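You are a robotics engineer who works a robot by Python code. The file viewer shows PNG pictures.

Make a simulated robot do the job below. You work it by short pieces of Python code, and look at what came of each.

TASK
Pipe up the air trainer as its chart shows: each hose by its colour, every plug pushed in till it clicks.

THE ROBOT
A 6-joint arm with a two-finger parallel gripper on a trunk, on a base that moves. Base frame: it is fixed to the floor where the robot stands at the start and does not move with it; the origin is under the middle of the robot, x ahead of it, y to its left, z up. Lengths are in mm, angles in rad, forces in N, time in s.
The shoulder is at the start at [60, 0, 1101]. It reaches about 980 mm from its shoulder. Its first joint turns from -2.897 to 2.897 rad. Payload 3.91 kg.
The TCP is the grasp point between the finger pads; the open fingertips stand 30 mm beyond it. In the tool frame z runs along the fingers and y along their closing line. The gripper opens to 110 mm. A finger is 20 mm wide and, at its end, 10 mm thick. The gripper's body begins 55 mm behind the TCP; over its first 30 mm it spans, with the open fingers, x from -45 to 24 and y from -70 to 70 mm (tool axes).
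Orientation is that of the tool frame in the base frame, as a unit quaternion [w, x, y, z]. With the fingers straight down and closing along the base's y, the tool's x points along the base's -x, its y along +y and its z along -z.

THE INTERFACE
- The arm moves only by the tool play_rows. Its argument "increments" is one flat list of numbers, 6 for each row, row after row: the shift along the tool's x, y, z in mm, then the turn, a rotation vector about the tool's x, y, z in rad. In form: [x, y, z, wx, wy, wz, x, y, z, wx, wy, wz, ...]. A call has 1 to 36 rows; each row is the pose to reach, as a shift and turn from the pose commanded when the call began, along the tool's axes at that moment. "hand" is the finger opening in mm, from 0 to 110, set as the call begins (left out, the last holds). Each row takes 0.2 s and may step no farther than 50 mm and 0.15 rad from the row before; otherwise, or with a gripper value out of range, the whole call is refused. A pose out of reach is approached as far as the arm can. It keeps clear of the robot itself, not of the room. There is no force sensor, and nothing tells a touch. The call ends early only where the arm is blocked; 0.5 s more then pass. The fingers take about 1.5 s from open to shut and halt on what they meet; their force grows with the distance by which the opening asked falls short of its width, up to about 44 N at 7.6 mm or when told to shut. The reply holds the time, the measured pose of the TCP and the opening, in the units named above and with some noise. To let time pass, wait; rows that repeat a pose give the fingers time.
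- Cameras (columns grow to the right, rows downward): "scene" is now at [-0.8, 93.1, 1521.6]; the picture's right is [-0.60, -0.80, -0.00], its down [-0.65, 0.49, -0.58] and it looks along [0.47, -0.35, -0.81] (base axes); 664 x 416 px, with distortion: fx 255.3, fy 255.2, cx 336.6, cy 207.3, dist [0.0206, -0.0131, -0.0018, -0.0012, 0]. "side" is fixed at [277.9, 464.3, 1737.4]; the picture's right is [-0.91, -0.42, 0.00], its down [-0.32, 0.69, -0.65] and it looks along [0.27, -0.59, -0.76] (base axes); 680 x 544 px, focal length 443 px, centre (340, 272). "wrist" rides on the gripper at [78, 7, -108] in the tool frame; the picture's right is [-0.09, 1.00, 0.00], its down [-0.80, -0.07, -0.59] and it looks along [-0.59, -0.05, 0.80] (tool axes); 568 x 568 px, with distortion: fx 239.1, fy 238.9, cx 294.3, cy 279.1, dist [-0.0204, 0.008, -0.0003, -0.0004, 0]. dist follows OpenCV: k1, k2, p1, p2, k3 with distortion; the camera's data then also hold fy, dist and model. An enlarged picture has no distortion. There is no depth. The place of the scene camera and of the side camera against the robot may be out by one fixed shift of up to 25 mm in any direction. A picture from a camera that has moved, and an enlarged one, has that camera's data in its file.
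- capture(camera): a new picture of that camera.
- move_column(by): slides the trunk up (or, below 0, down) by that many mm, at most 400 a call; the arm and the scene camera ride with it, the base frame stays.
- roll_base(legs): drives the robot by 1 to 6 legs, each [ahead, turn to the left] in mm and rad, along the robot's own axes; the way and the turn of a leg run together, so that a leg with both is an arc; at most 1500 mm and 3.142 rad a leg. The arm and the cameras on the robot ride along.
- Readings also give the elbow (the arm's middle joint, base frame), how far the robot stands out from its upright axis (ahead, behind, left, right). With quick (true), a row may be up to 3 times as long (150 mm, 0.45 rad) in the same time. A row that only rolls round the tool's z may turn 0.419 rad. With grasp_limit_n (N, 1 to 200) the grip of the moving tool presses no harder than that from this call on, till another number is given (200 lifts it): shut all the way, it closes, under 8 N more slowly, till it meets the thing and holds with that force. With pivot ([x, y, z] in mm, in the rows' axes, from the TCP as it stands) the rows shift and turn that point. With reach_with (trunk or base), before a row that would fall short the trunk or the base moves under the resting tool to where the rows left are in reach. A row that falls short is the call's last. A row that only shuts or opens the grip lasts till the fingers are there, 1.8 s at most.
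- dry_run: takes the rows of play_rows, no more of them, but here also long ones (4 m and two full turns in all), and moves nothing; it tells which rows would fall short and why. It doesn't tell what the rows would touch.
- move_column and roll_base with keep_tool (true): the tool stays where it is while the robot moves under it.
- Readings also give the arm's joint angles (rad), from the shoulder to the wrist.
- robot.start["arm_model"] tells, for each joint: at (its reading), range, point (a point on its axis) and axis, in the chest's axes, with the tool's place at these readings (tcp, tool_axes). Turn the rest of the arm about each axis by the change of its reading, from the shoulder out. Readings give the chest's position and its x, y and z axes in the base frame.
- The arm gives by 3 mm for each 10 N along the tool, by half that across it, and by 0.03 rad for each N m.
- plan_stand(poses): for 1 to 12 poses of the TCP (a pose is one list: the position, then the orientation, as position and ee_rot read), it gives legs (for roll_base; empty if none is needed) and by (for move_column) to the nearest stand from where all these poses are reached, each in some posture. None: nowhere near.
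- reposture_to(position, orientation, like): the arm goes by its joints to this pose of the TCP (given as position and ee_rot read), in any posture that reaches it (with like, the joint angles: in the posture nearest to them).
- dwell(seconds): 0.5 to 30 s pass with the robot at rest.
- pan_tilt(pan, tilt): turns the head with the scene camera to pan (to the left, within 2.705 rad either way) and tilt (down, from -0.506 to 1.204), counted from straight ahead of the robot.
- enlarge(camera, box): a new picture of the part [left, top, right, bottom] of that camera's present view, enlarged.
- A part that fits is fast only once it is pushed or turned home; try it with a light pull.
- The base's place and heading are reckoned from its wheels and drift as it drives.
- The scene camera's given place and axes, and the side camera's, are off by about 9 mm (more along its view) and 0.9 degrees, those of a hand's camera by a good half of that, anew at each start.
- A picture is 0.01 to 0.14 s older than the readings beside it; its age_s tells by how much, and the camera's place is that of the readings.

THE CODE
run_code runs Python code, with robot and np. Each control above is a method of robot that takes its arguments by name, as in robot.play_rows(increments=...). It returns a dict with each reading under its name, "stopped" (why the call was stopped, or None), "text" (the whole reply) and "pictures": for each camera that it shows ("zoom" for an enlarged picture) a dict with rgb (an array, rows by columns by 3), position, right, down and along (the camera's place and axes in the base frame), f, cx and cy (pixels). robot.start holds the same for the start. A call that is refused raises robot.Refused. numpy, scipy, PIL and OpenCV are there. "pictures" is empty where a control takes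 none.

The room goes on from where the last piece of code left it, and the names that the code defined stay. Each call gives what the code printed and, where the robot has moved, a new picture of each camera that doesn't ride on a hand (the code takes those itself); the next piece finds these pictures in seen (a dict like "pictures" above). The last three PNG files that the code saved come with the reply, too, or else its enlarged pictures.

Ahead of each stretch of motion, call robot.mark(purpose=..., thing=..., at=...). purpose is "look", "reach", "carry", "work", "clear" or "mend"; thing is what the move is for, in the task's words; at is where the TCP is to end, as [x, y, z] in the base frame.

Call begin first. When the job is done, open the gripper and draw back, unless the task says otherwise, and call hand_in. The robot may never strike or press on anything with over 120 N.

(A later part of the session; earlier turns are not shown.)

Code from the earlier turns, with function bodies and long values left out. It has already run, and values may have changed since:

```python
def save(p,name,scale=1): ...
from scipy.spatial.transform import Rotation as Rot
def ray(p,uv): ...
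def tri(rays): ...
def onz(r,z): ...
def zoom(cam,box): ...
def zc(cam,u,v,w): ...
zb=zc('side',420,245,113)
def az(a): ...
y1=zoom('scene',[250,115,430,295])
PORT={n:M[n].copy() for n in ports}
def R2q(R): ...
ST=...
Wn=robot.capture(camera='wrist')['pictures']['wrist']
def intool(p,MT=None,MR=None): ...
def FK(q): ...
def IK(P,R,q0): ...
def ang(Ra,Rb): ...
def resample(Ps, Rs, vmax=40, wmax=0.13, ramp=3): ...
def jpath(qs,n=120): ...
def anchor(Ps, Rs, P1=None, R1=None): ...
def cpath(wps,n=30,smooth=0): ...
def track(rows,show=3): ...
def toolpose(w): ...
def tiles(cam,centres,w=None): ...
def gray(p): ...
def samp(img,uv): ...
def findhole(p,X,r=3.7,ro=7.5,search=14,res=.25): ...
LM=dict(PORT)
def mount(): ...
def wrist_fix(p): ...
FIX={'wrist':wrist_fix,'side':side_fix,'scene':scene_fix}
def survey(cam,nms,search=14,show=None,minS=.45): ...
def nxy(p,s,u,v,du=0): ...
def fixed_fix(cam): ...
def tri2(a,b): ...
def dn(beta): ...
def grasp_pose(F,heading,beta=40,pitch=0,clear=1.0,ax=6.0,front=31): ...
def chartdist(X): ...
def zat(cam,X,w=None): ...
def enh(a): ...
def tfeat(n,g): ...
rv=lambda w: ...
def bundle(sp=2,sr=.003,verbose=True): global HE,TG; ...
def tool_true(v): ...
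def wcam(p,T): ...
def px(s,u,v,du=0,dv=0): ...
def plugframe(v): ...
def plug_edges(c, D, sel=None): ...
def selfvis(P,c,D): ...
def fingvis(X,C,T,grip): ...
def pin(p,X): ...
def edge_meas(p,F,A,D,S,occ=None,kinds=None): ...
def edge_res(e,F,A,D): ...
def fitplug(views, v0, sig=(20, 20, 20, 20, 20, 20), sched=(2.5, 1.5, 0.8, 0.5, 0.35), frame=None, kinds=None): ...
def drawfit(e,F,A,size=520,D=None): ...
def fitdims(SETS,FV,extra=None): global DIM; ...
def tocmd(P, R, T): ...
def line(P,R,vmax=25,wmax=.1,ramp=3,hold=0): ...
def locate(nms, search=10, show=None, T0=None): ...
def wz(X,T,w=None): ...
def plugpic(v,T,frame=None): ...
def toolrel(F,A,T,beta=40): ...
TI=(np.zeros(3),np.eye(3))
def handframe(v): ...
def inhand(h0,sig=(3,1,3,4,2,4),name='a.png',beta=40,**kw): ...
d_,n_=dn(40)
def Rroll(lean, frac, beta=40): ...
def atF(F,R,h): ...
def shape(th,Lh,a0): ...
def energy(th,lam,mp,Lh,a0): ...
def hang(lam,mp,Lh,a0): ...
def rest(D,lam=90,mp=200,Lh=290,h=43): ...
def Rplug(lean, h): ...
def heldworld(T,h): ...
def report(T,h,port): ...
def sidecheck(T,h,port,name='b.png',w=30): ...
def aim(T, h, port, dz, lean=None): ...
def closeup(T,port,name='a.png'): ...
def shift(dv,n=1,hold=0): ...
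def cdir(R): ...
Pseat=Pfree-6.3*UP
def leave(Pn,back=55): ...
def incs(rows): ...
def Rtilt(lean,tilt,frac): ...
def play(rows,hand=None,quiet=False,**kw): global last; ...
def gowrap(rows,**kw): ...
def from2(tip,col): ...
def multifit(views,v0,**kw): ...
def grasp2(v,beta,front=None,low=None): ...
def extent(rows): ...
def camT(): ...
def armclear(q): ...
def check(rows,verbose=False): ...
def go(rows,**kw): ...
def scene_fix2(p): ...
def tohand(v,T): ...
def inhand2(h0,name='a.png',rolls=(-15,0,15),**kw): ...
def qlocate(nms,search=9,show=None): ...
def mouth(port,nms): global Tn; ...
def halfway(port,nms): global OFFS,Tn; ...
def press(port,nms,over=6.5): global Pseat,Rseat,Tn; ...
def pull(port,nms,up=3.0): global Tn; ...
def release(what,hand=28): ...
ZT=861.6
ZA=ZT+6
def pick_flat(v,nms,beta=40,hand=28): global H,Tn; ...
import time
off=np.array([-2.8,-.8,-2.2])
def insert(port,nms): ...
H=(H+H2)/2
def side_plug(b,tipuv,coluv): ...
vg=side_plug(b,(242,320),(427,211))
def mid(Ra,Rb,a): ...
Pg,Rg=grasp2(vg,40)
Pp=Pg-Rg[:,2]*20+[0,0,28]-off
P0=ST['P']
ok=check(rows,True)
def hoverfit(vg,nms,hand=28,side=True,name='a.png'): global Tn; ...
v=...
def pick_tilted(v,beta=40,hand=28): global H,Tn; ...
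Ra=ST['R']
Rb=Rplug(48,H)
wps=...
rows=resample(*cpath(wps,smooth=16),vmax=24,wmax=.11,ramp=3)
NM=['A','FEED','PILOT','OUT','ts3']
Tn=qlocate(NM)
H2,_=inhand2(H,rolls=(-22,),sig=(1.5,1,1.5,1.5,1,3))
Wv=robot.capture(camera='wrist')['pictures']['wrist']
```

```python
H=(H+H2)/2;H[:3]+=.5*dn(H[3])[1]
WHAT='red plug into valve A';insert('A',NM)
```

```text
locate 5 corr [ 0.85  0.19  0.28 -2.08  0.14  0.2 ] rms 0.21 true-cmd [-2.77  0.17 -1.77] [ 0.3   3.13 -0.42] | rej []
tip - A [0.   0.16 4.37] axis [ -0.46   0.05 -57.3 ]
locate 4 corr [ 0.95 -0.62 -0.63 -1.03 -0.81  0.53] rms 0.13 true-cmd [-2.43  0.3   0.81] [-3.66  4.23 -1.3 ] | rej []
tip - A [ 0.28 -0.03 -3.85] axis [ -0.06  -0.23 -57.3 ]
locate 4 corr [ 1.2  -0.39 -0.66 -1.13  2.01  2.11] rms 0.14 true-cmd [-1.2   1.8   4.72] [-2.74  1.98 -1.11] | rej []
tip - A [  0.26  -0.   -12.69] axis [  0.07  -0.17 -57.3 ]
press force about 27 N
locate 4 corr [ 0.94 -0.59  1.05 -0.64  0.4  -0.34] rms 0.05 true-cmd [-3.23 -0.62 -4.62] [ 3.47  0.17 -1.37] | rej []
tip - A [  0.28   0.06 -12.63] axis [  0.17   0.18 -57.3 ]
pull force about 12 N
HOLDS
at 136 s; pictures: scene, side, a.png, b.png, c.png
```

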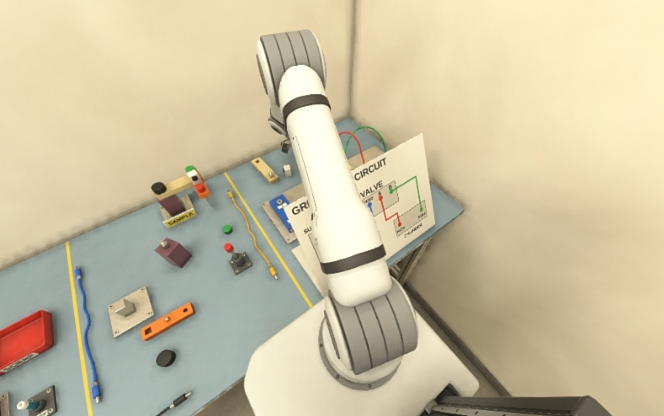

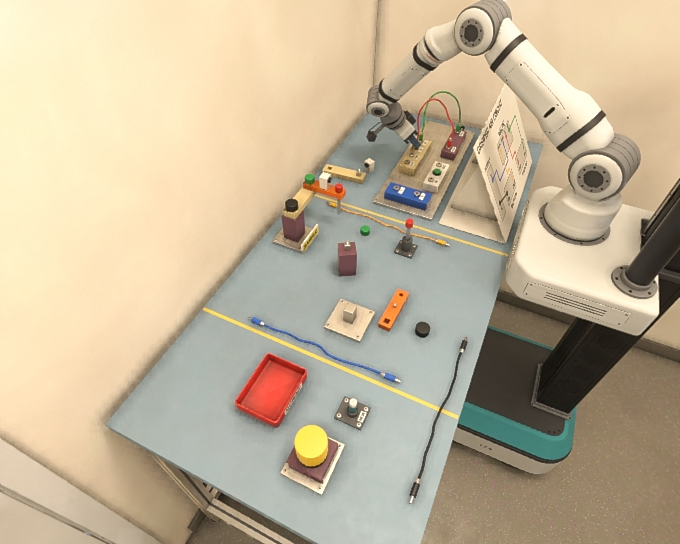

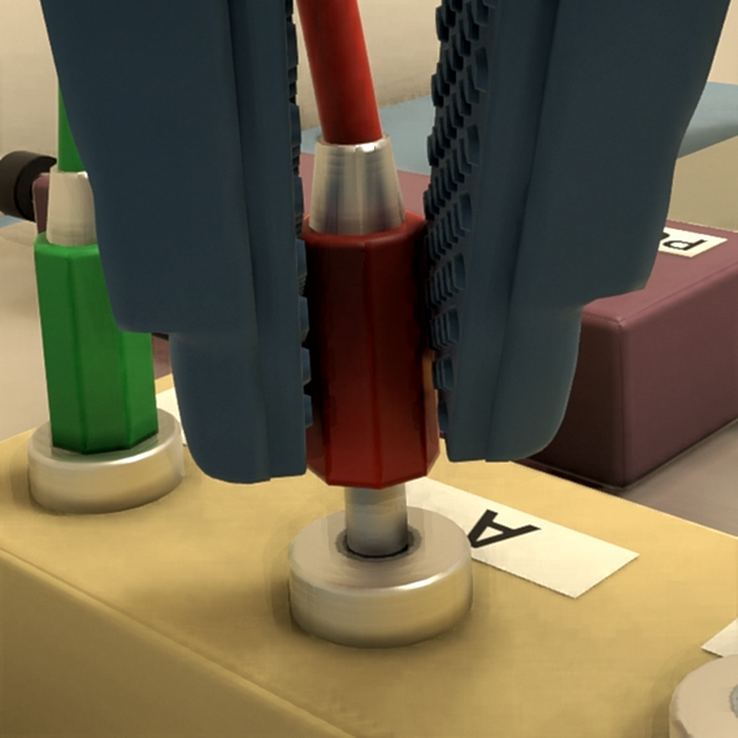

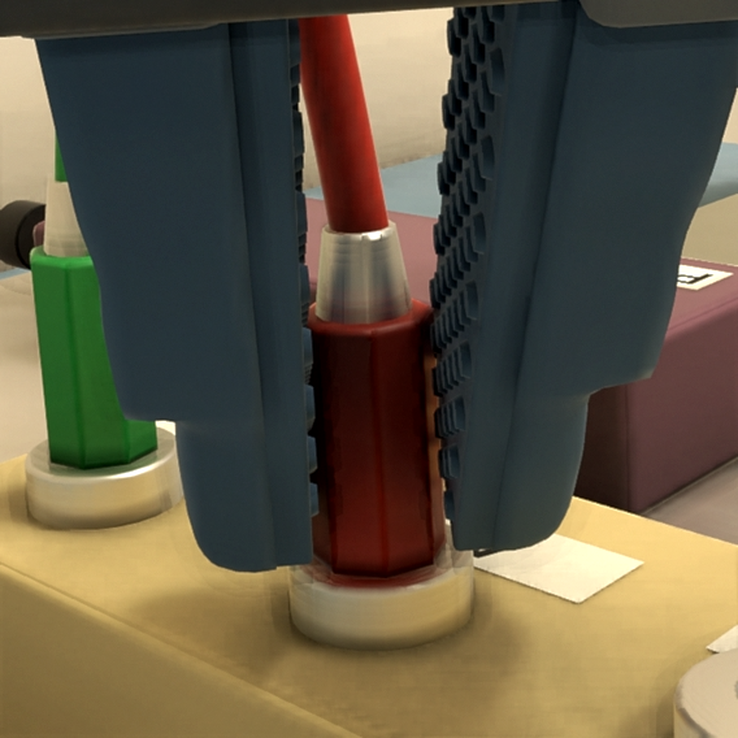

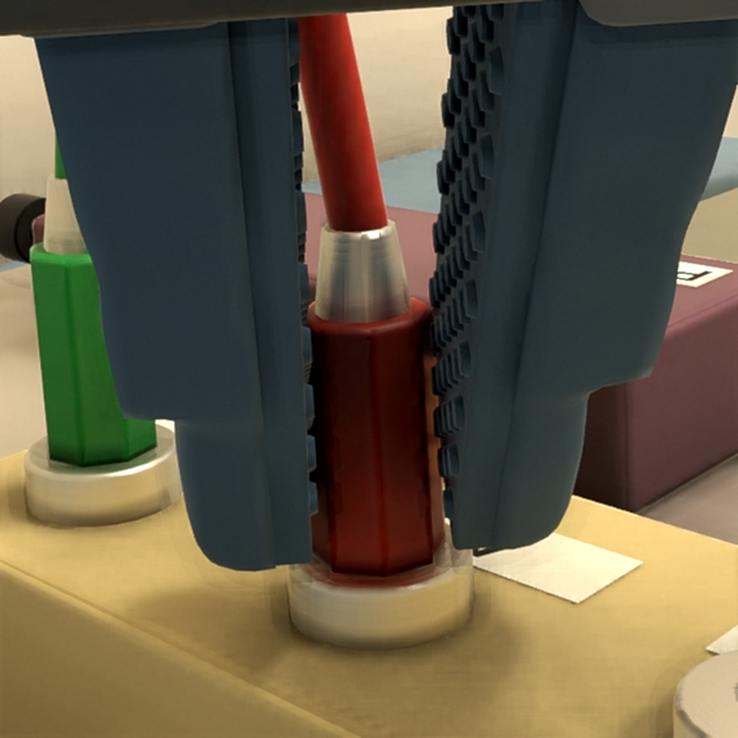

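```python
def onx(r,x): o,d=r;return o+d*(x-o[0])/d[0]
wt=wcam(Wn,TI)
for uv in[(160,481),(708,447),(88,566),(783,528)]: print(onx(ray(wt,px(1.5,*uv)),23.3))
def boxpts(x,y,z,s=8):
    g=[np.linspace(a,b,max(2,int((b-a)/s)+1)) for a,b in(x,y,z)];P=np.array(np.meshgrid(*g)).reshape(3,-1).T
    return P[((P==[x[0],y[0],z[0]])|(P==[x[1],y[1],z[1]])).any(1)]
GD=np.vstack([boxpts((-24,24),(-61,61),(-102,-55),6),boxpts((-47,-24),(-20,20),(-112,-70)),boxpts((58,98),(-10,26),(-140,-95)),boxpts((-10,10),(-30,30),(-55,30)),[[44*np.cos(t),44*np.sin(t),z] for t in np.arange(20)*np.pi/10 for z in range(-230,-100,10)]])
jc=(LM['j1']+LM['j3'])/2
OB={'probe':[(jc[0],jc[1],11,967),(jc[0],jc[1],16,910)],'cube':[(688,-644,19,902)],'tanbar':[(x,-583,18,880) for x in range(695,820,15)]+[(698,-586,9,906)],'gcap':[(590,-374,14,880)],'purple':[(579,-229,29,968)],
'sample':[(x,-372,18,1022) for x in range(665,765,15)]+[(757,y,25,990) for y in range(-370,-260,20)],'supply':[(x,-551,21,906) for x in range(490,580,15)],'button':[(482,-677,13,915)],'post':[(503,-80,17,905)],'newcell':[(400,125,14,925)],'estop':[(480,240,55,950)],'bcap':[(350,-160,18,882)],'tray':[(x,y,25,893) for x in(560,610) for y in(90,130,170)]}
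def obst(rows,top=3):
    X=np.vstack([P+GD@R.T for P,R in rows]);out={}
    for n,L in OB.items():
        out[n]=min(np.hypot(np.maximum(np.hypot(X[:,0]-x,X[:,1]-y)-r,0),np.maximum(X[:,2]-z,0)).min() for x,y,r,z in L)
    return {n:round(out[n]) for n in sorted(out,key=out.get)[:top]}
c=FIX['scene'](zat('scene',[375,-422,868],40));b=FIX['side'](zat('side',[375,-422,868],30))
vy,sd,E,m=fitplug([(b,None),(c,None)],[368.5,-421.5,ZA,177.8,0,0],sig=(5,5,1,5,.5,3));print(vy,m);save(np.hstack([drawfit(e,*plugframe(vy),400) for e in E]),'a.png')
print('probe top',tri([ray(FIX['side'](zb),px(1.5,415,197)),ray(FIX['scene'](y1),px(1.6,88,430))]),jc)
for dl in(0,8,12,16,20):
    c0=vy[:3]-15*az(vy[3]);h=vy[3]-dl;P,R=grasp_pose(c0+15*az(h),h);print(dl,obst([(P,R)]),IK(P,R,[0,1,0,1.9,.1,1.1,0])[0])
```

```text
[ 23.3  -54.   -56.06]
[ 23.3   54.11 -56.67]
[ 23.3  -53.87 -74.92]
[ 23.3   54.43 -74.74]
[ 368.83 -421.32  867.4   177.55    0.12   -1.03] 0.30792122463025184
probe top (array([ 463.43, -357.54,  966.17]), [0.1596052124498868, 0.15960521244988726]) [ 461.61 -359.88  868.2 ]
0 {'probe': 0, 'supply': 48, 'sample': 55} [-0.13  0.92  0.    1.97  0.15  1.12  0.05]
8 {'probe': 0, 'supply': 40, 'sample': 69} [-0.08  0.92  0.    1.99  0.23  1.1   0.07]
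12 {'probe': 5, 'supply': 38, 'sample': 79} [-0.05  0.92  0.    2.    0.27  1.09  0.08]
16 {'probe': 11, 'supply': 36, 'sample': 89} [-0.03  0.91  0.    2.01  0.31  1.08  0.09]
20 {'probe': 15, 'supply': 37, 'gcap': 93} [-0.    0.91  0.    2.02  0.35  1.07  0.09]
at 136 s; pictures: a.png
```

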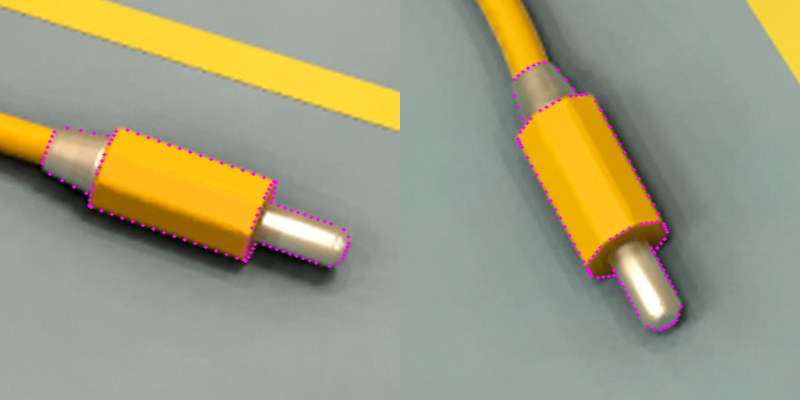

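```python
GD=np.vstack([boxpts((-24,24),(-56,56),(-102,-55),6),boxpts((-47,-24),(-20,20),(-112,-70)),boxpts((58,98),(-10,26),(-140,-95)),boxpts((-10,10),(-30,30),(-55,30)),[[44*np.cos(t),44*np.sin(t),z] for t in np.arange(20)*np.pi/10 for z in range(-230,-100,10)]])
def yawed(v,dl,**kw):
    c0=v[:3]-15*az(v[3]);h=v[3]-dl;return grasp_pose(c0+15*az(h),h,**kw)
Pg,Rg=yawed(vy,13);Pp=Pg+[4,-4,45]-off
P0=ST['P'];ST['P']=Pseat
wps=[(Pseat-Rseat[:,2]*55+[3,4,0],Rseat),(np.array([610,-665,1045.]),Rtilt(38,41,.85)),(np.array([520,-530,1060.]),Rtilt(10,45,.42)),(Pp+[22,-16,55],Rtilt(-14,50,.04)),(Pp,Rg)]
rows=resample(*cpath(wps,smooth=14),vmax=36,wmax=.14,ramp=3);ok=check(rows);print(obst(rows));ST['P']=P0
if ok and min(obst(rows).values())>12:
    release('red plug in valve A')
    robot.mark(purpose='reach',thing='yellow hose plug',at=[float(x) for x in Pg])
    r=gowrap(rows)
    Tn=qlocate(['j2','j3','ts1'],show='c.png')
    zq=plugpic(vy,Tn);v,sd,E,m=fitplug([(zq,(Tn,28))],vy,sig=(5,5,1,5,.5,3),sched=(4,2.5,1.5,.8,.5,.35));print(v,sd,m);save(drawfit(E[0],*plugframe(v),500),'a.png')
    save(zc('side',410,225,90),'b.png',1.2)
```

```text
rows 22 ik err 0.0 max dq 0.14 joint margin 0.51 arm-chart 149 xmax 747 ymin -794 zmin 910 chart 84 q end [-0.04  0.81  2.02  0.26  1.18  0.1 ]
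{'probe': 17, 'cube': 54, 'supply': 67}
t 141.9 cmd [ 406.04 -429.43  936.55] meas-cmd [-4.64 -0.17 -3.55] rot mrad [-3.45 -0.89 -3.31] grip 28.4 q [-0.04  0.81  2.03  0.26  1.16  0.1 ]
locate 0 corr [0. 0. 0. 0. 0. 0.]  true-cmd [-2.68 -1.01 -3.29] [-3.89 -2.81 -1.39] | rej ['j2', 'j3', 'ts1']
[ 369.77 -423.08  867.08  177.47   -0.2     0.57] [0.13 0.02 0.33 0.08 0.31 0.54] 0.2674612147469472
at 142 s; pictures: scene, side, c.png, a.png, b.png
```

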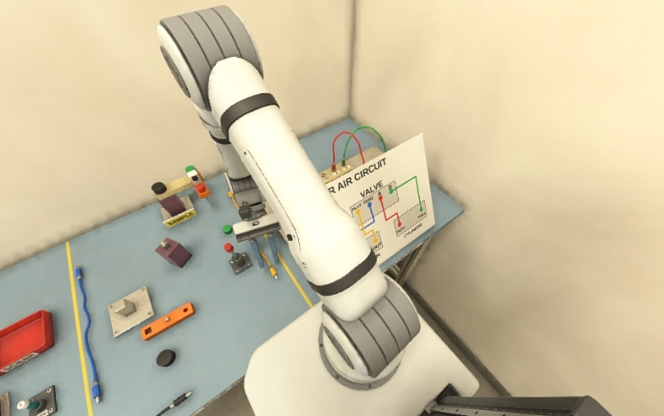

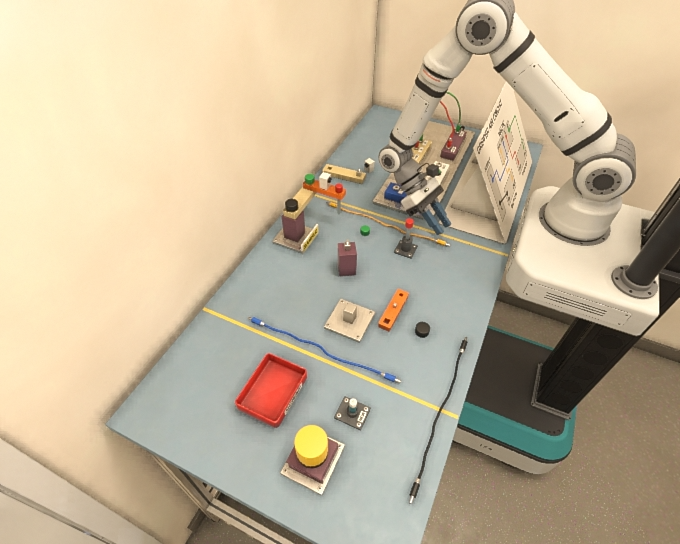

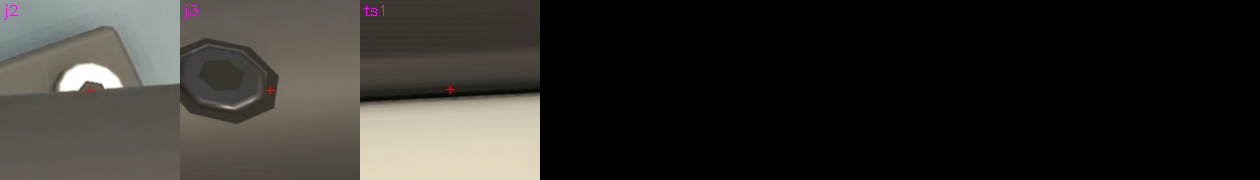

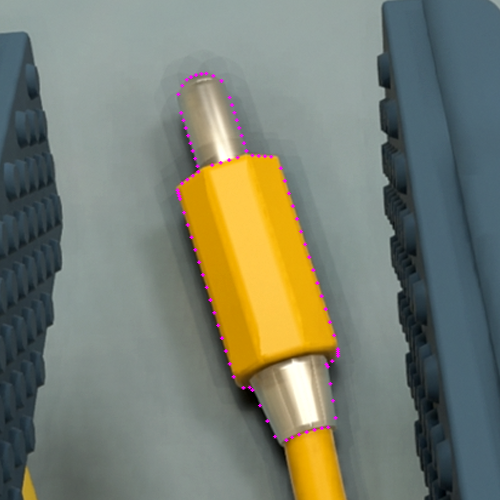

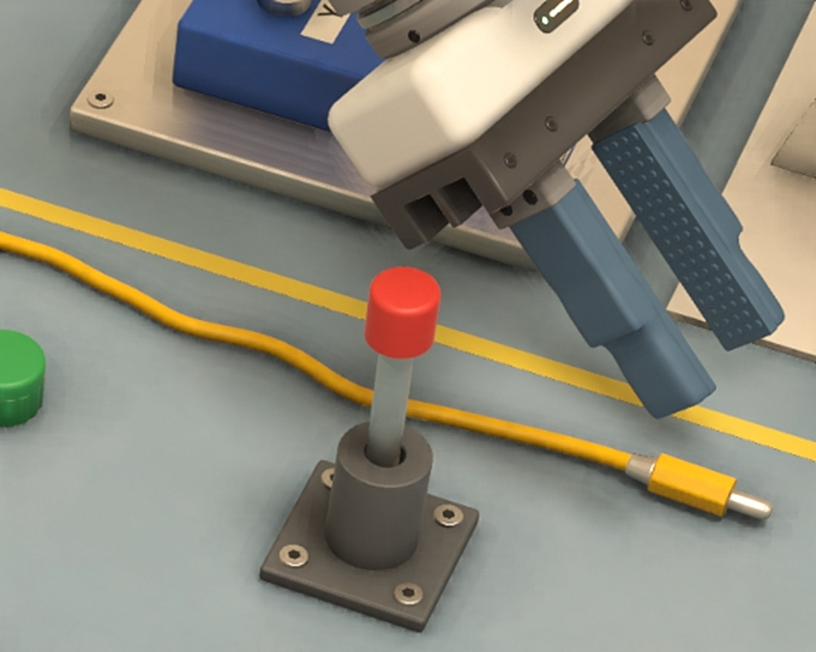

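```python
Pg,Rg=yawed(v,13,clear=1.6,front=31.5)
rows=line(*tocmd(Pg,Rg,Tn),vmax=14);print(obst([(P+off,R) for P,R in rows]))
r=go(rows)
Tn=camT();zq=plugpic(v,Tn);v2,sd,E,m=fitplug([(zq,(Tn,28))],v,sig=(5,5,5,5,.5,3),sched=(4,2.5,1.5,.8,.5,.35));print(v2,m);toolrel(*plugframe(v2),Tn);save(drawfit(E[0],*plugframe(v2),500),'b.png')
save(zat('scene',[440,-390,930],60),'c.png',1.2)
Pg,Rg=yawed(v2,13,clear=1.0,front=31.7);print('last step',Pg-Tn[0])
if np.linalg.norm(Pg-Tn[0])<4 and m<.7:
    P,R=tocmd(Pg,Rg,Tn);play([(P,R),(P,R)],hand=0)
    H,_=inhand2(np.r_[31*d_+22*n_,40,0,0],rolls=(-15,0,15),sig=(3,1,3,1.5,4,8))
```

```text
{'probe': 13, 'supply': 39, 'sample': 81}
rows 6 ik err 0.0 max dq 0.02 joint margin 0.55 arm-chart 142 xmax 584 ymin -515 zmin 866 chart 88 q end [-0.04  0.91  1.99  0.27  1.11  0.08]
t 143.3 cmd [ 403.33 -427.15  892.91] meas-cmd [-3.13 -0.85 -4.21] rot mrad [-0.64 -7.29 -2.15] grip 28.4 q [-0.04  0.92  2.    0.28  1.09  0.07]
[ 370.3  -422.65  866.81  177.42   -0.15    1.02] 0.26089135893566706
in tool: front 31.82 side -2.92 low 23.52 | beta 40.47 yaw -13.01
last step [-0.24  0.65 -1.73]
t 144.2 cmd [ 403.09 -426.49  891.18] meas-cmd [-3.39 -1.31 -1.58] rot mrad [ 0.91  0.93 -0.7 ] grip 10.9 q [-0.04  0.92  1.99  0.28  1.1   0.08]
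   [ 2.84 -0.   38.85 39.9  -0.   -4.85] 0.20
   [ 2.82 -0.01 38.9  39.96  0.   -3.06] 0.23
   [ 2.89  0.   38.73 39.76 -0.02  0.29] 0.26
in tool: front 31.63 side -0.00 low 22.74 | beta 39.90 yaw -0.00
at 144 s; pictures: scene, side, b.png, c.png, a.png
```

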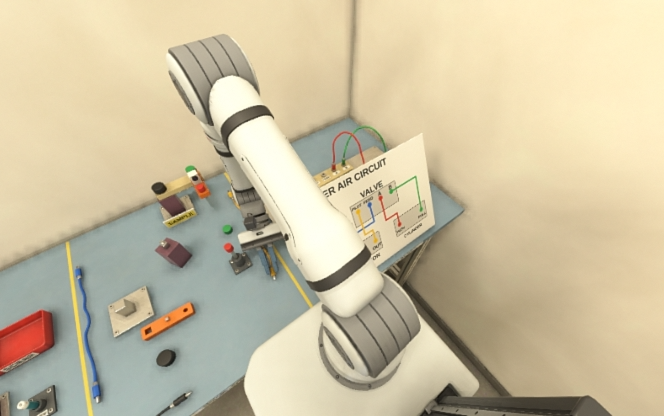

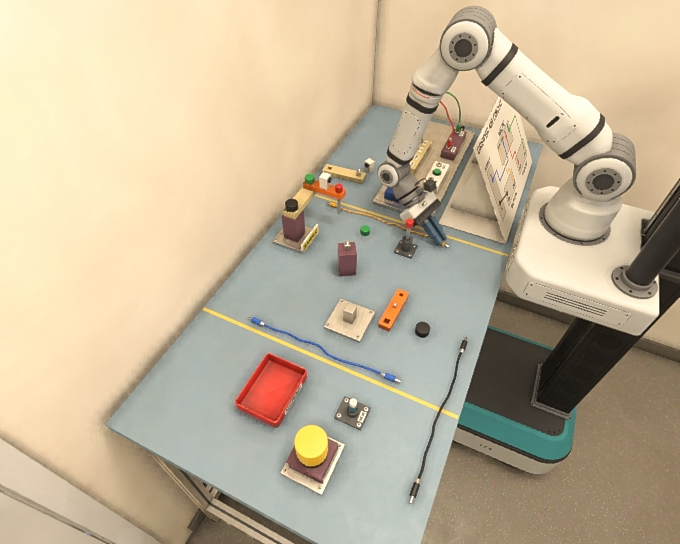

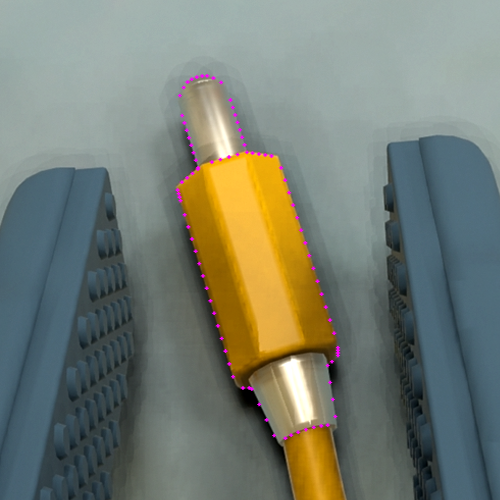

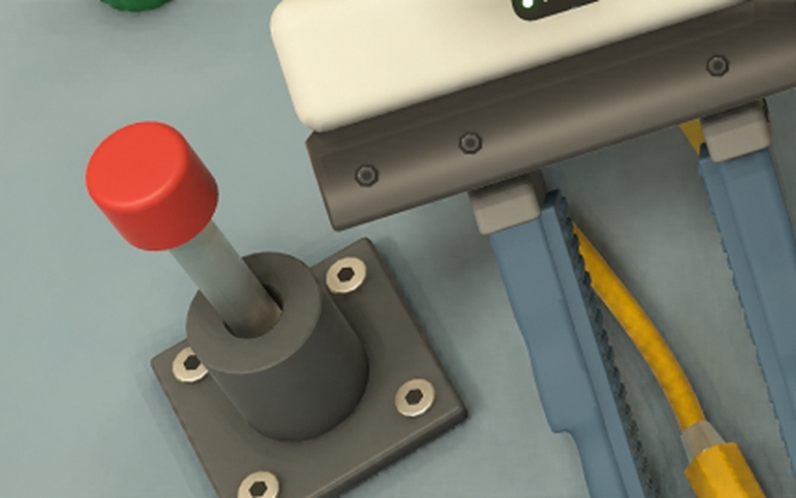

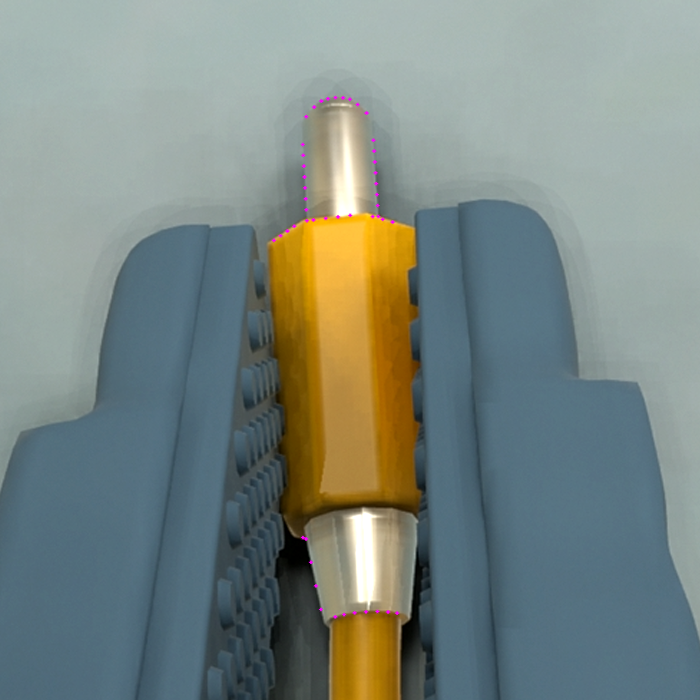

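```python
Ra=ST['R'];Rb=Rplug(95,H)
wps=[(ST['P']+[8,-5,70],Ra),atF((430,-452,1080),mid(Ra,Rb,.18),H),atF((500,-470,1245),mid(Ra,Rb,.5),H),atF((552,-600,1215),mid(Ra,Rb,.85),H),atF((567,-675,1130),Rb,H),atF((567,-680,1062),Rb,H)]
rows=resample(*cpath(wps,smooth=16),vmax=34,wmax=.12,ramp=4);print(obst(rows))
robot.mark(purpose='carry',thing='yellow hose',at=[float(x) for x in rows[-1][0]])
r=go(rows);time.sleep(1)
zs=FIX['side'](zoom('side',[300,60,510,260]));save(zs,'b.png',1.4)
Wv=wrist_fix(robot.capture(camera='wrist')['pictures']['wrist']);save(Wv,'a.png',1.3)
```

```text
{'probe': 13, 'supply': 44, 'sample': 78}
rows 26 ik err 0.0 max dq 0.14 joint margin 0.53 arm-chart 143 xmax 625 ymin -686 zmin 873 chart 64 q end [ 0.08  0.42  2.03 -0.99  0.86  2.15]
t 149.9 cmd [ 565.02 -657.35 1093.63] meas-cmd [-3.82 -1.05 -3.53] rot mrad [ 0.22 -2.89  4.11] grip 10.9 q [ 0.09  0.41  2.04 -1.01  0.84  2.17]
at 151 s; pictures: scene, side, b.png, a.png
```

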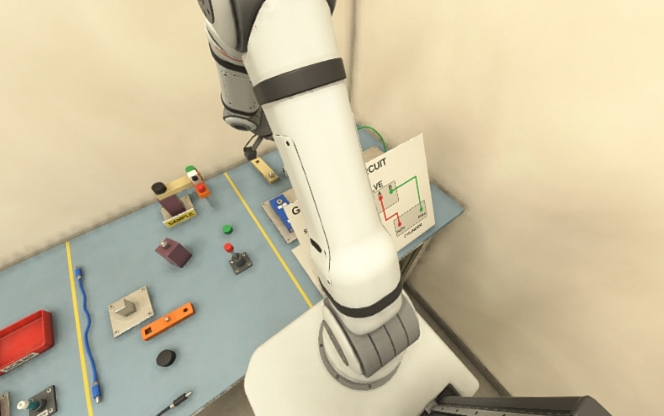

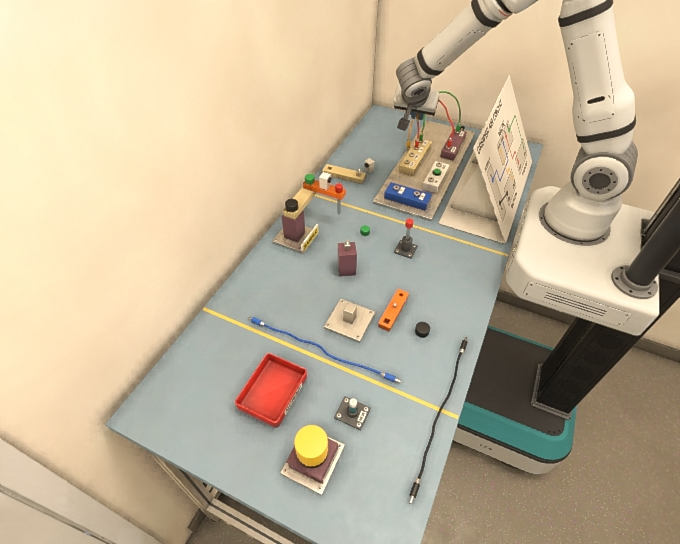

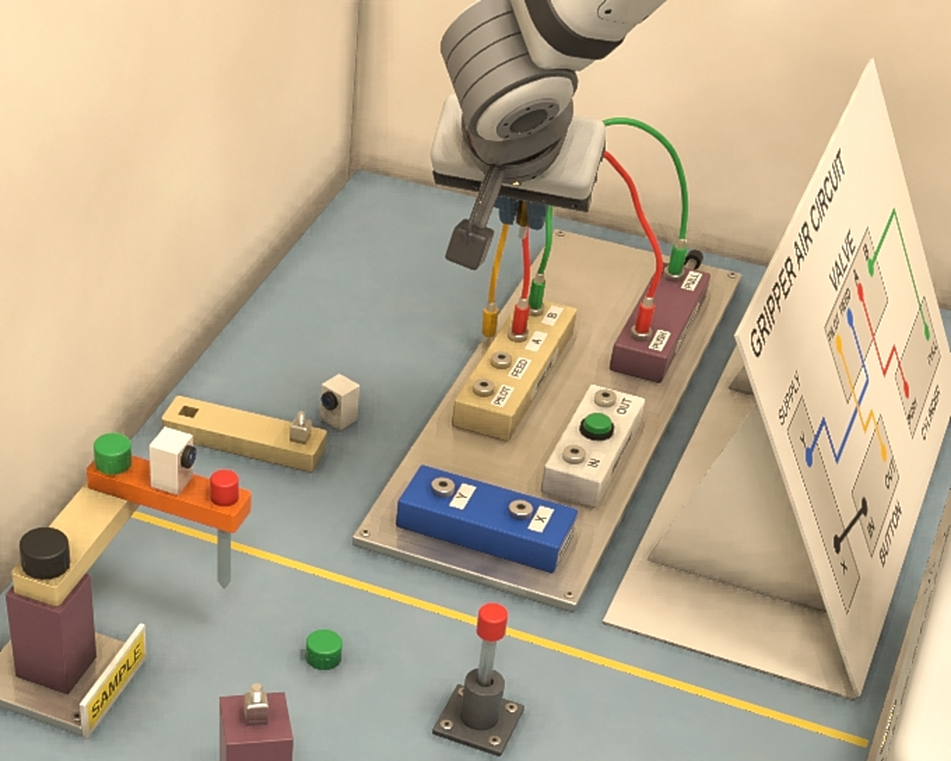

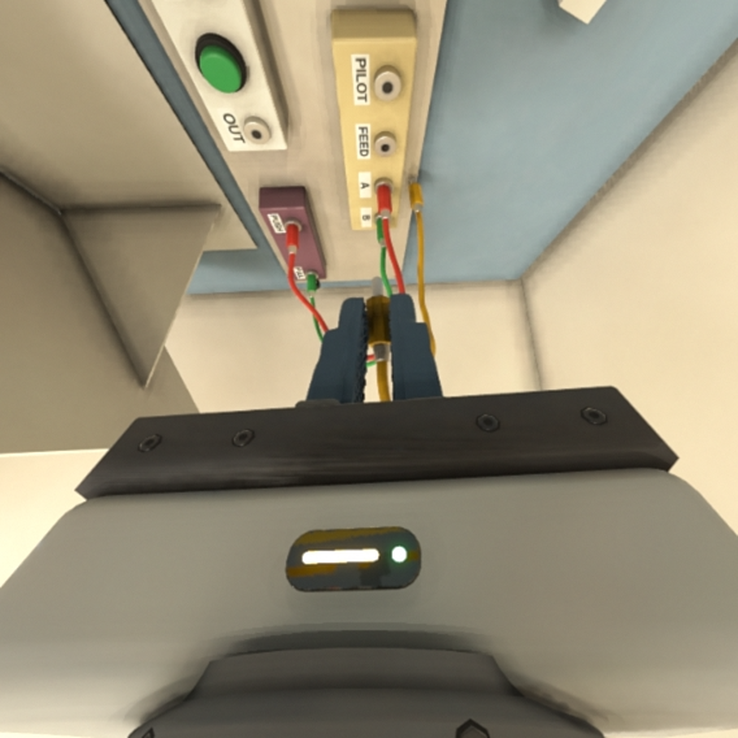

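```python
Ry=lambda a:rv([0,np.radians(a),0])
wps=[atF((590,-672,1110),Ry(18)@Rb,H),atF((605,-668,1112),Ry(36)@Rb,H),atF((600,-672,1060),Ry(30)@Rb,H)]
rows=resample(*cpath(wps,smooth=16),vmax=18,wmax=.085,ramp=3);print(obst(rows))
robot.mark(purpose='carry',thing='yellow hose',at=[float(x) for x in rows[-1][0]])
r=go(rows);time.sleep(.5)
zs=FIX['side'](zoom('side',[300,60,510,260]));save(zs,'b.png',1.4)
Wv=wrist_fix(robot.capture(camera='wrist')['pictures']['wrist']);save(Wv,'a.png',1.3)
```

```text
{'sample': 137, 'cube': 152, 'button': 160}
rows 12 ik err 0.0 max dq 0.10 joint margin 0.55 arm-chart 222 xmax 733 ymin -686 zmin 1050 chart 131 q end [ 0.05  0.7   1.58 -0.73  1.35  1.6 ]
t 154.2 cmd [ 614.1  -649.35 1088.38] meas-cmd [-2.6  -0.35 -3.18] rot mrad [ 0.49 -0.1  -2.91] grip 10.9 q [ 0.05  0.69  1.59 -0.73  1.34  1.6 ]
at 155 s; pictures: scene, side, b.png, a.png
```

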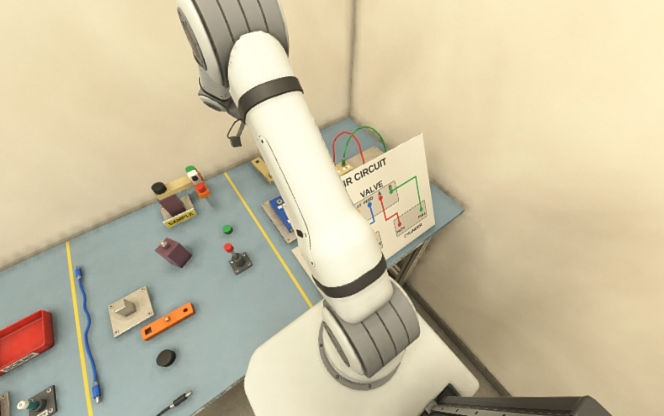

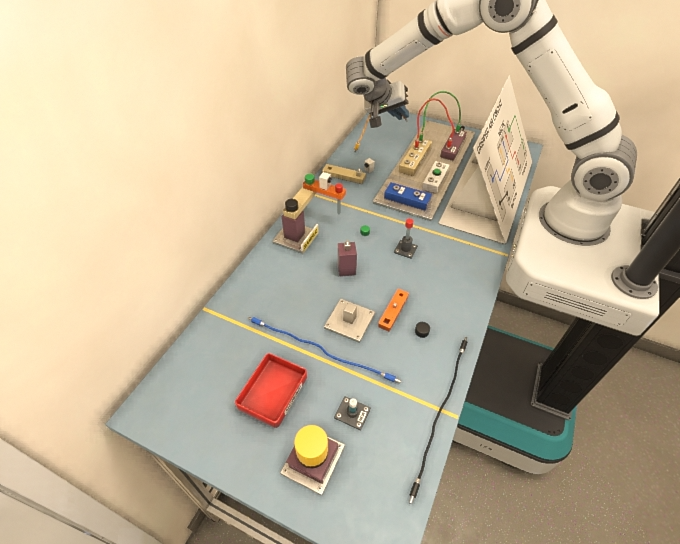

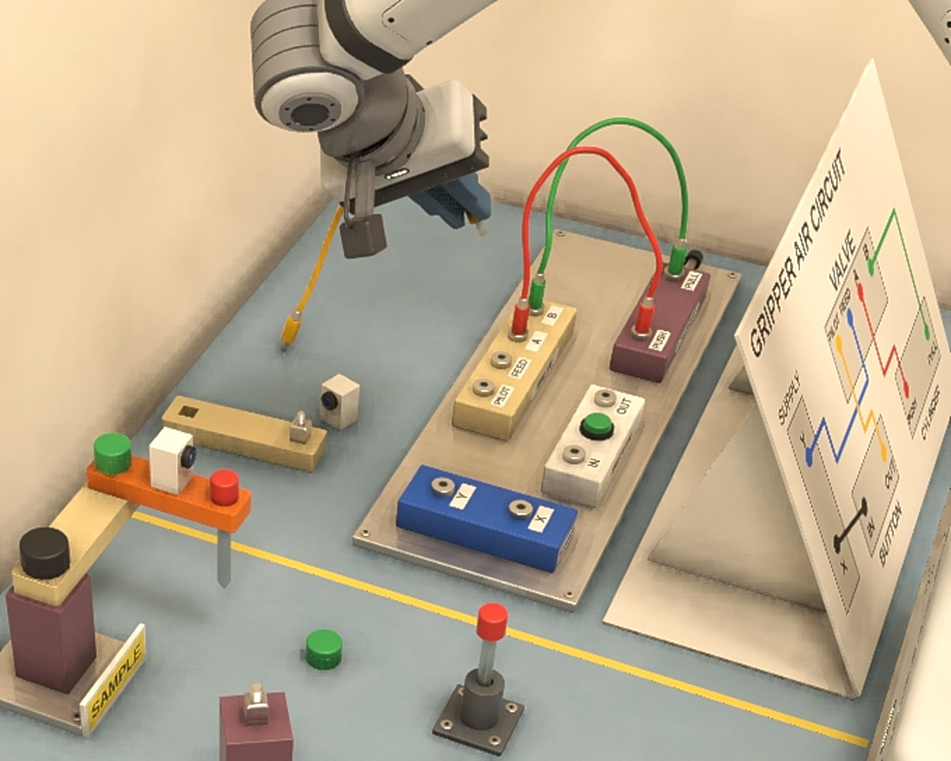

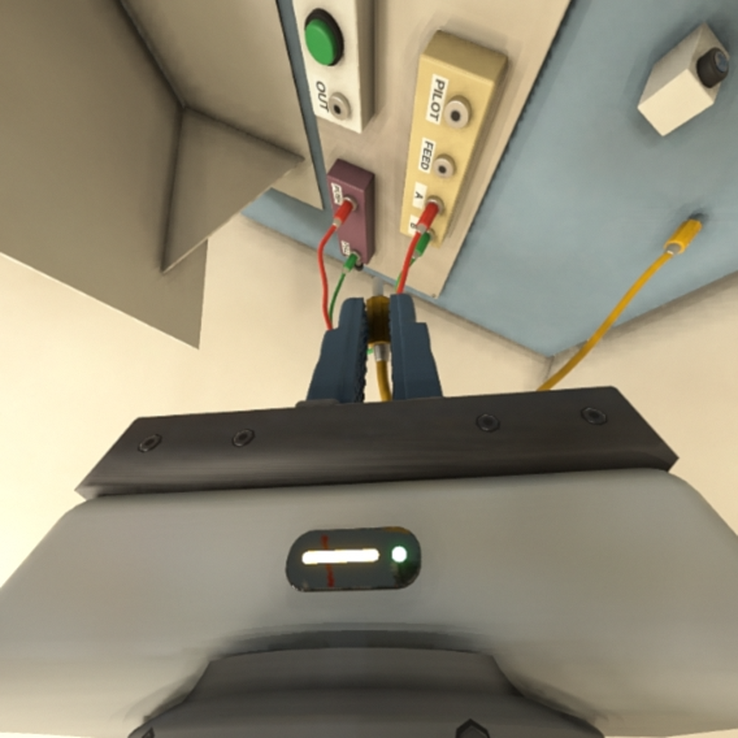

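```python
print(onz(ray(zs,px(1.4,285,348)),ZT+1))
off=np.array([-2.8,-.4,-1.8]);Rb=Rplug(92,H)
wps=[atF((535,-698,1005),Ry(9)@Rb,H),atF((490,-716,965),Rb,H),atF(PORT['OUT']+[0,0,12.8+14]-off,Rb,H)]
rows=resample(*cpath(wps,smooth=20),vmax=22,wmax=.09,ramp=3);print(obst(rows),obst([(rows[-1][0]+off-[0,0,27],Rb)]))
robot.mark(purpose='carry',thing='yellow plug to button OUT',at=[float(x) for x in rows[-1][0]])
r=go(rows);time.sleep(.5)
NM=['OUT','IN','PILOT','FEED','ts3'];Tn=qlocate(NM)
H2,_=inhand2(H,rolls=(0,),sig=(1.5,1,1.5,1.5,1,3));report(Tn,H,'OUT');report(Tn,H2,'OUT')
zs=FIX['side'](zoom('side',[330,60,510,220]));save(zs,'b.png',1.4)
Wv=robot.capture(camera='wrist')['pictures']['wrist'];save(Wv,'c.png',1.3)
```

```text
[ 774.53 -725.1   862.6 ]
{'button': 27, 'supply': 69, 'sample': 137} {'button': 9, 'supply': 40, 'cube': 147}
rows 11 ik err 0.0 max dq 0.15 joint margin 0.29 arm-chart 100 xmax 711 ymin -724 zmin 936 chart 67 q end [ 0.19  0.61  2.26 -1.45  0.68  2.71]
t 158.2 cmd [ 484.43 -695.88  965.18] meas-cmd [-3.23 -2.42 -3.68] rot mrad [ 3.77 -3.29  5.45] grip 10.9 q [ 0.2   0.61  2.27 -1.48  0.67  2.73]
locate 5 corr [ 0.94  0.26 -0.28 -1.23 -1.37 -1.11] rms 0.21 true-cmd [-2.38 -1.31 -2.22] [ 2.88 -2.32  3.31] | rej []
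   [ 2.77 -0.03 38.66 40.79 -0.33 -2.9 ] 0.22
in tool: front 31.08 side -0.03 low 23.16 | beta 40.79 yaw -0.33
tip - OUT [ 0.6  -0.78 13.5 ] axis [  0.13   0.17 -57.3 ]
tip - OUT [ 0.49 -0.52 13.7 ] axis [ -0.23   1.04 -57.29]
at 161 s; pictures: scene, side, a.png, b.png, c.png
```

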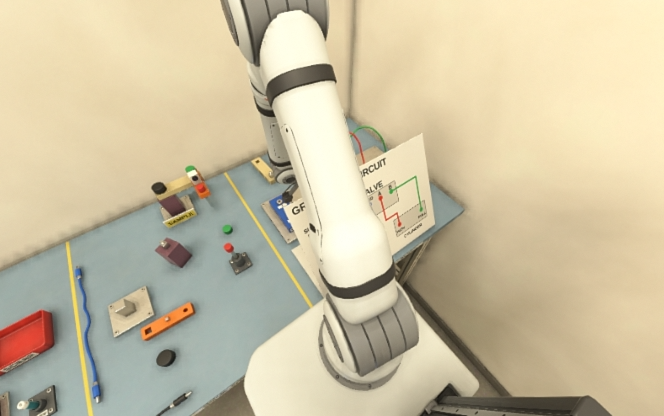

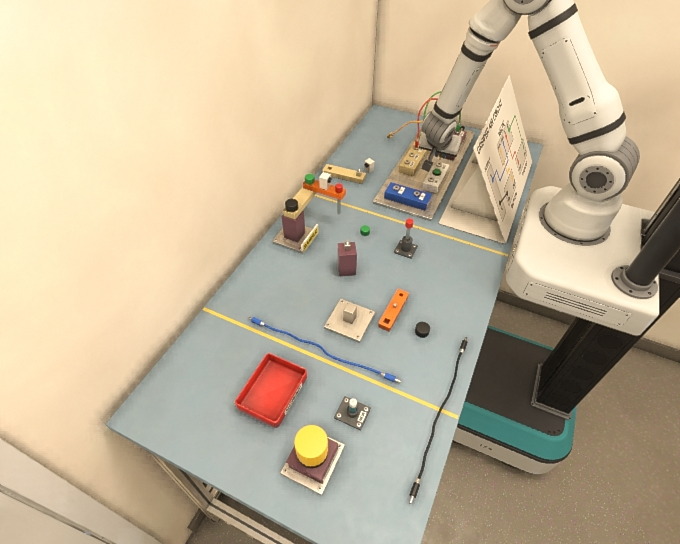

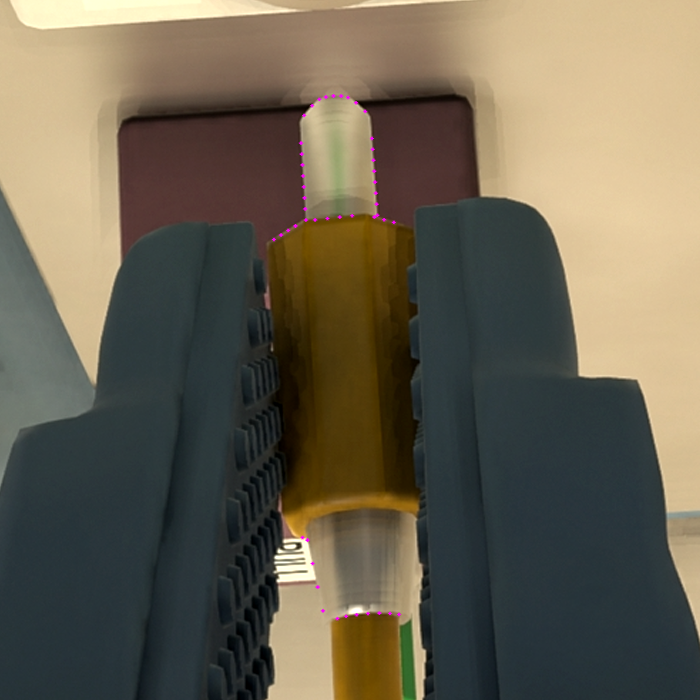

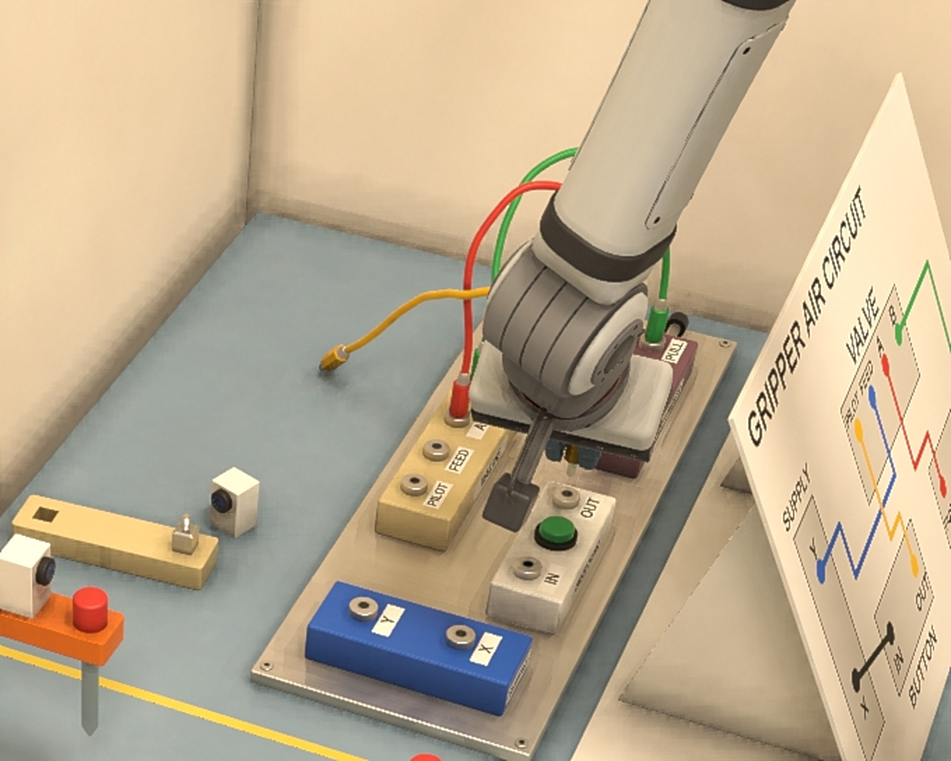

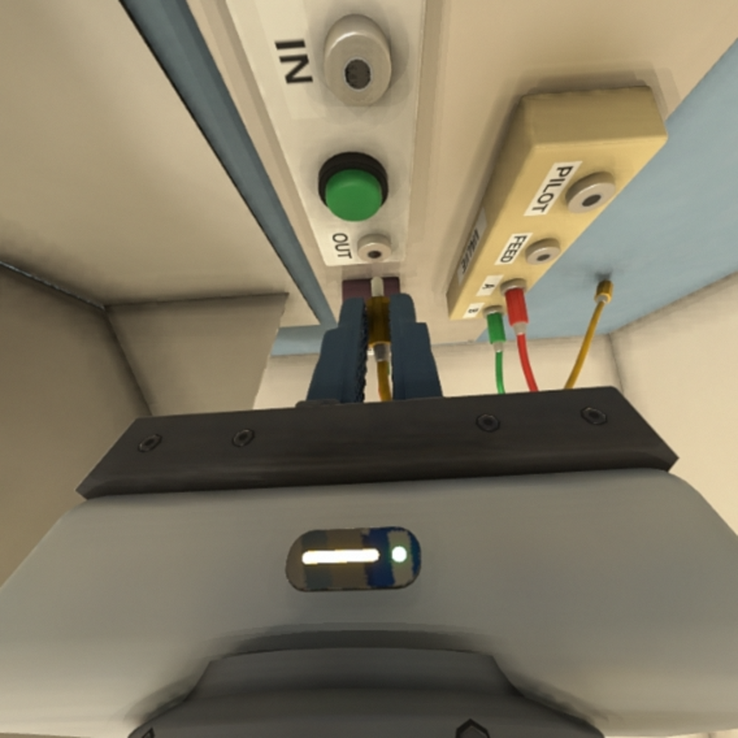

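```python
bt,e=tri([ray(wcam(Wv,Tn),px(1.3,355,197)),ray(zs,px(1.4,557,527))]);print('button top',bt,e)
OB['button']=[(bt[0],bt[1],12,bt[2]+.5)]
H=(H+H2)/2;H[:3]+=.5*dn(H[3])[1]
P,R=aim(Tn,H,'OUT',-12.7);cl=obst([(P+Tn[0]-ST['P'],R)]);print(cl)
WHAT='yellow plug into button OUT'
if cl.get('button',99)>6: insert('OUT',NM)
```

```text
button top [ 477.07 -673.6   909.52] [0.5362881100215194, 0.5362881100214579]
{'button': 15, 'supply': 39, 'cube': 147}
locate 5 corr [ 1.47  0.28  0.16  0.42 -0.66  1.64] rms 0.29 true-cmd [-2.69 -0.53 -1.62] [ 1.06 -2.    3.83] | rej []
tip - OUT [-0.32  0.69  4.63] axis [ -0.02  -0.1  -57.3 ]
locate 4 corr [ 1.08 -0.76 -0.45 -0.87 -0.75 -0.12] rms 0.10 true-cmd [-2.62 -0.19 -0.84] [-4.44 -1.36  4.24] | rej []
tip - OUT [ 0.05  0.11 -5.58] axis [ -0.04  -0.31 -57.3 ]
locate 4 corr [ 1.2  -0.52 -0.57  0.84 -0.55  1.24] rms 0.16 true-cmd [-2.88  1.75  4.33] [-10.35  -4.93   5.38] | rej []
tip - OUT [  0.05  -0.24 -12.97] axis [  0.17  -0.65 -57.3 ]
press force about 25 N
locate 4 corr [ 2.07 -0.37  0.1   0.78 -1.15  0.85] rms 0.12 true-cmd [-2.75 -1.79 -4.88] [ 4.84 -3.91  4.27] | rej []
tip - OUT [  0.    -0.15 -13.04] axis [  0.11   0.22 -57.3 ]
pull force about 14 N
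HOLDS
at 166 s; pictures: scene, side, a.png, b.png, c.png
```

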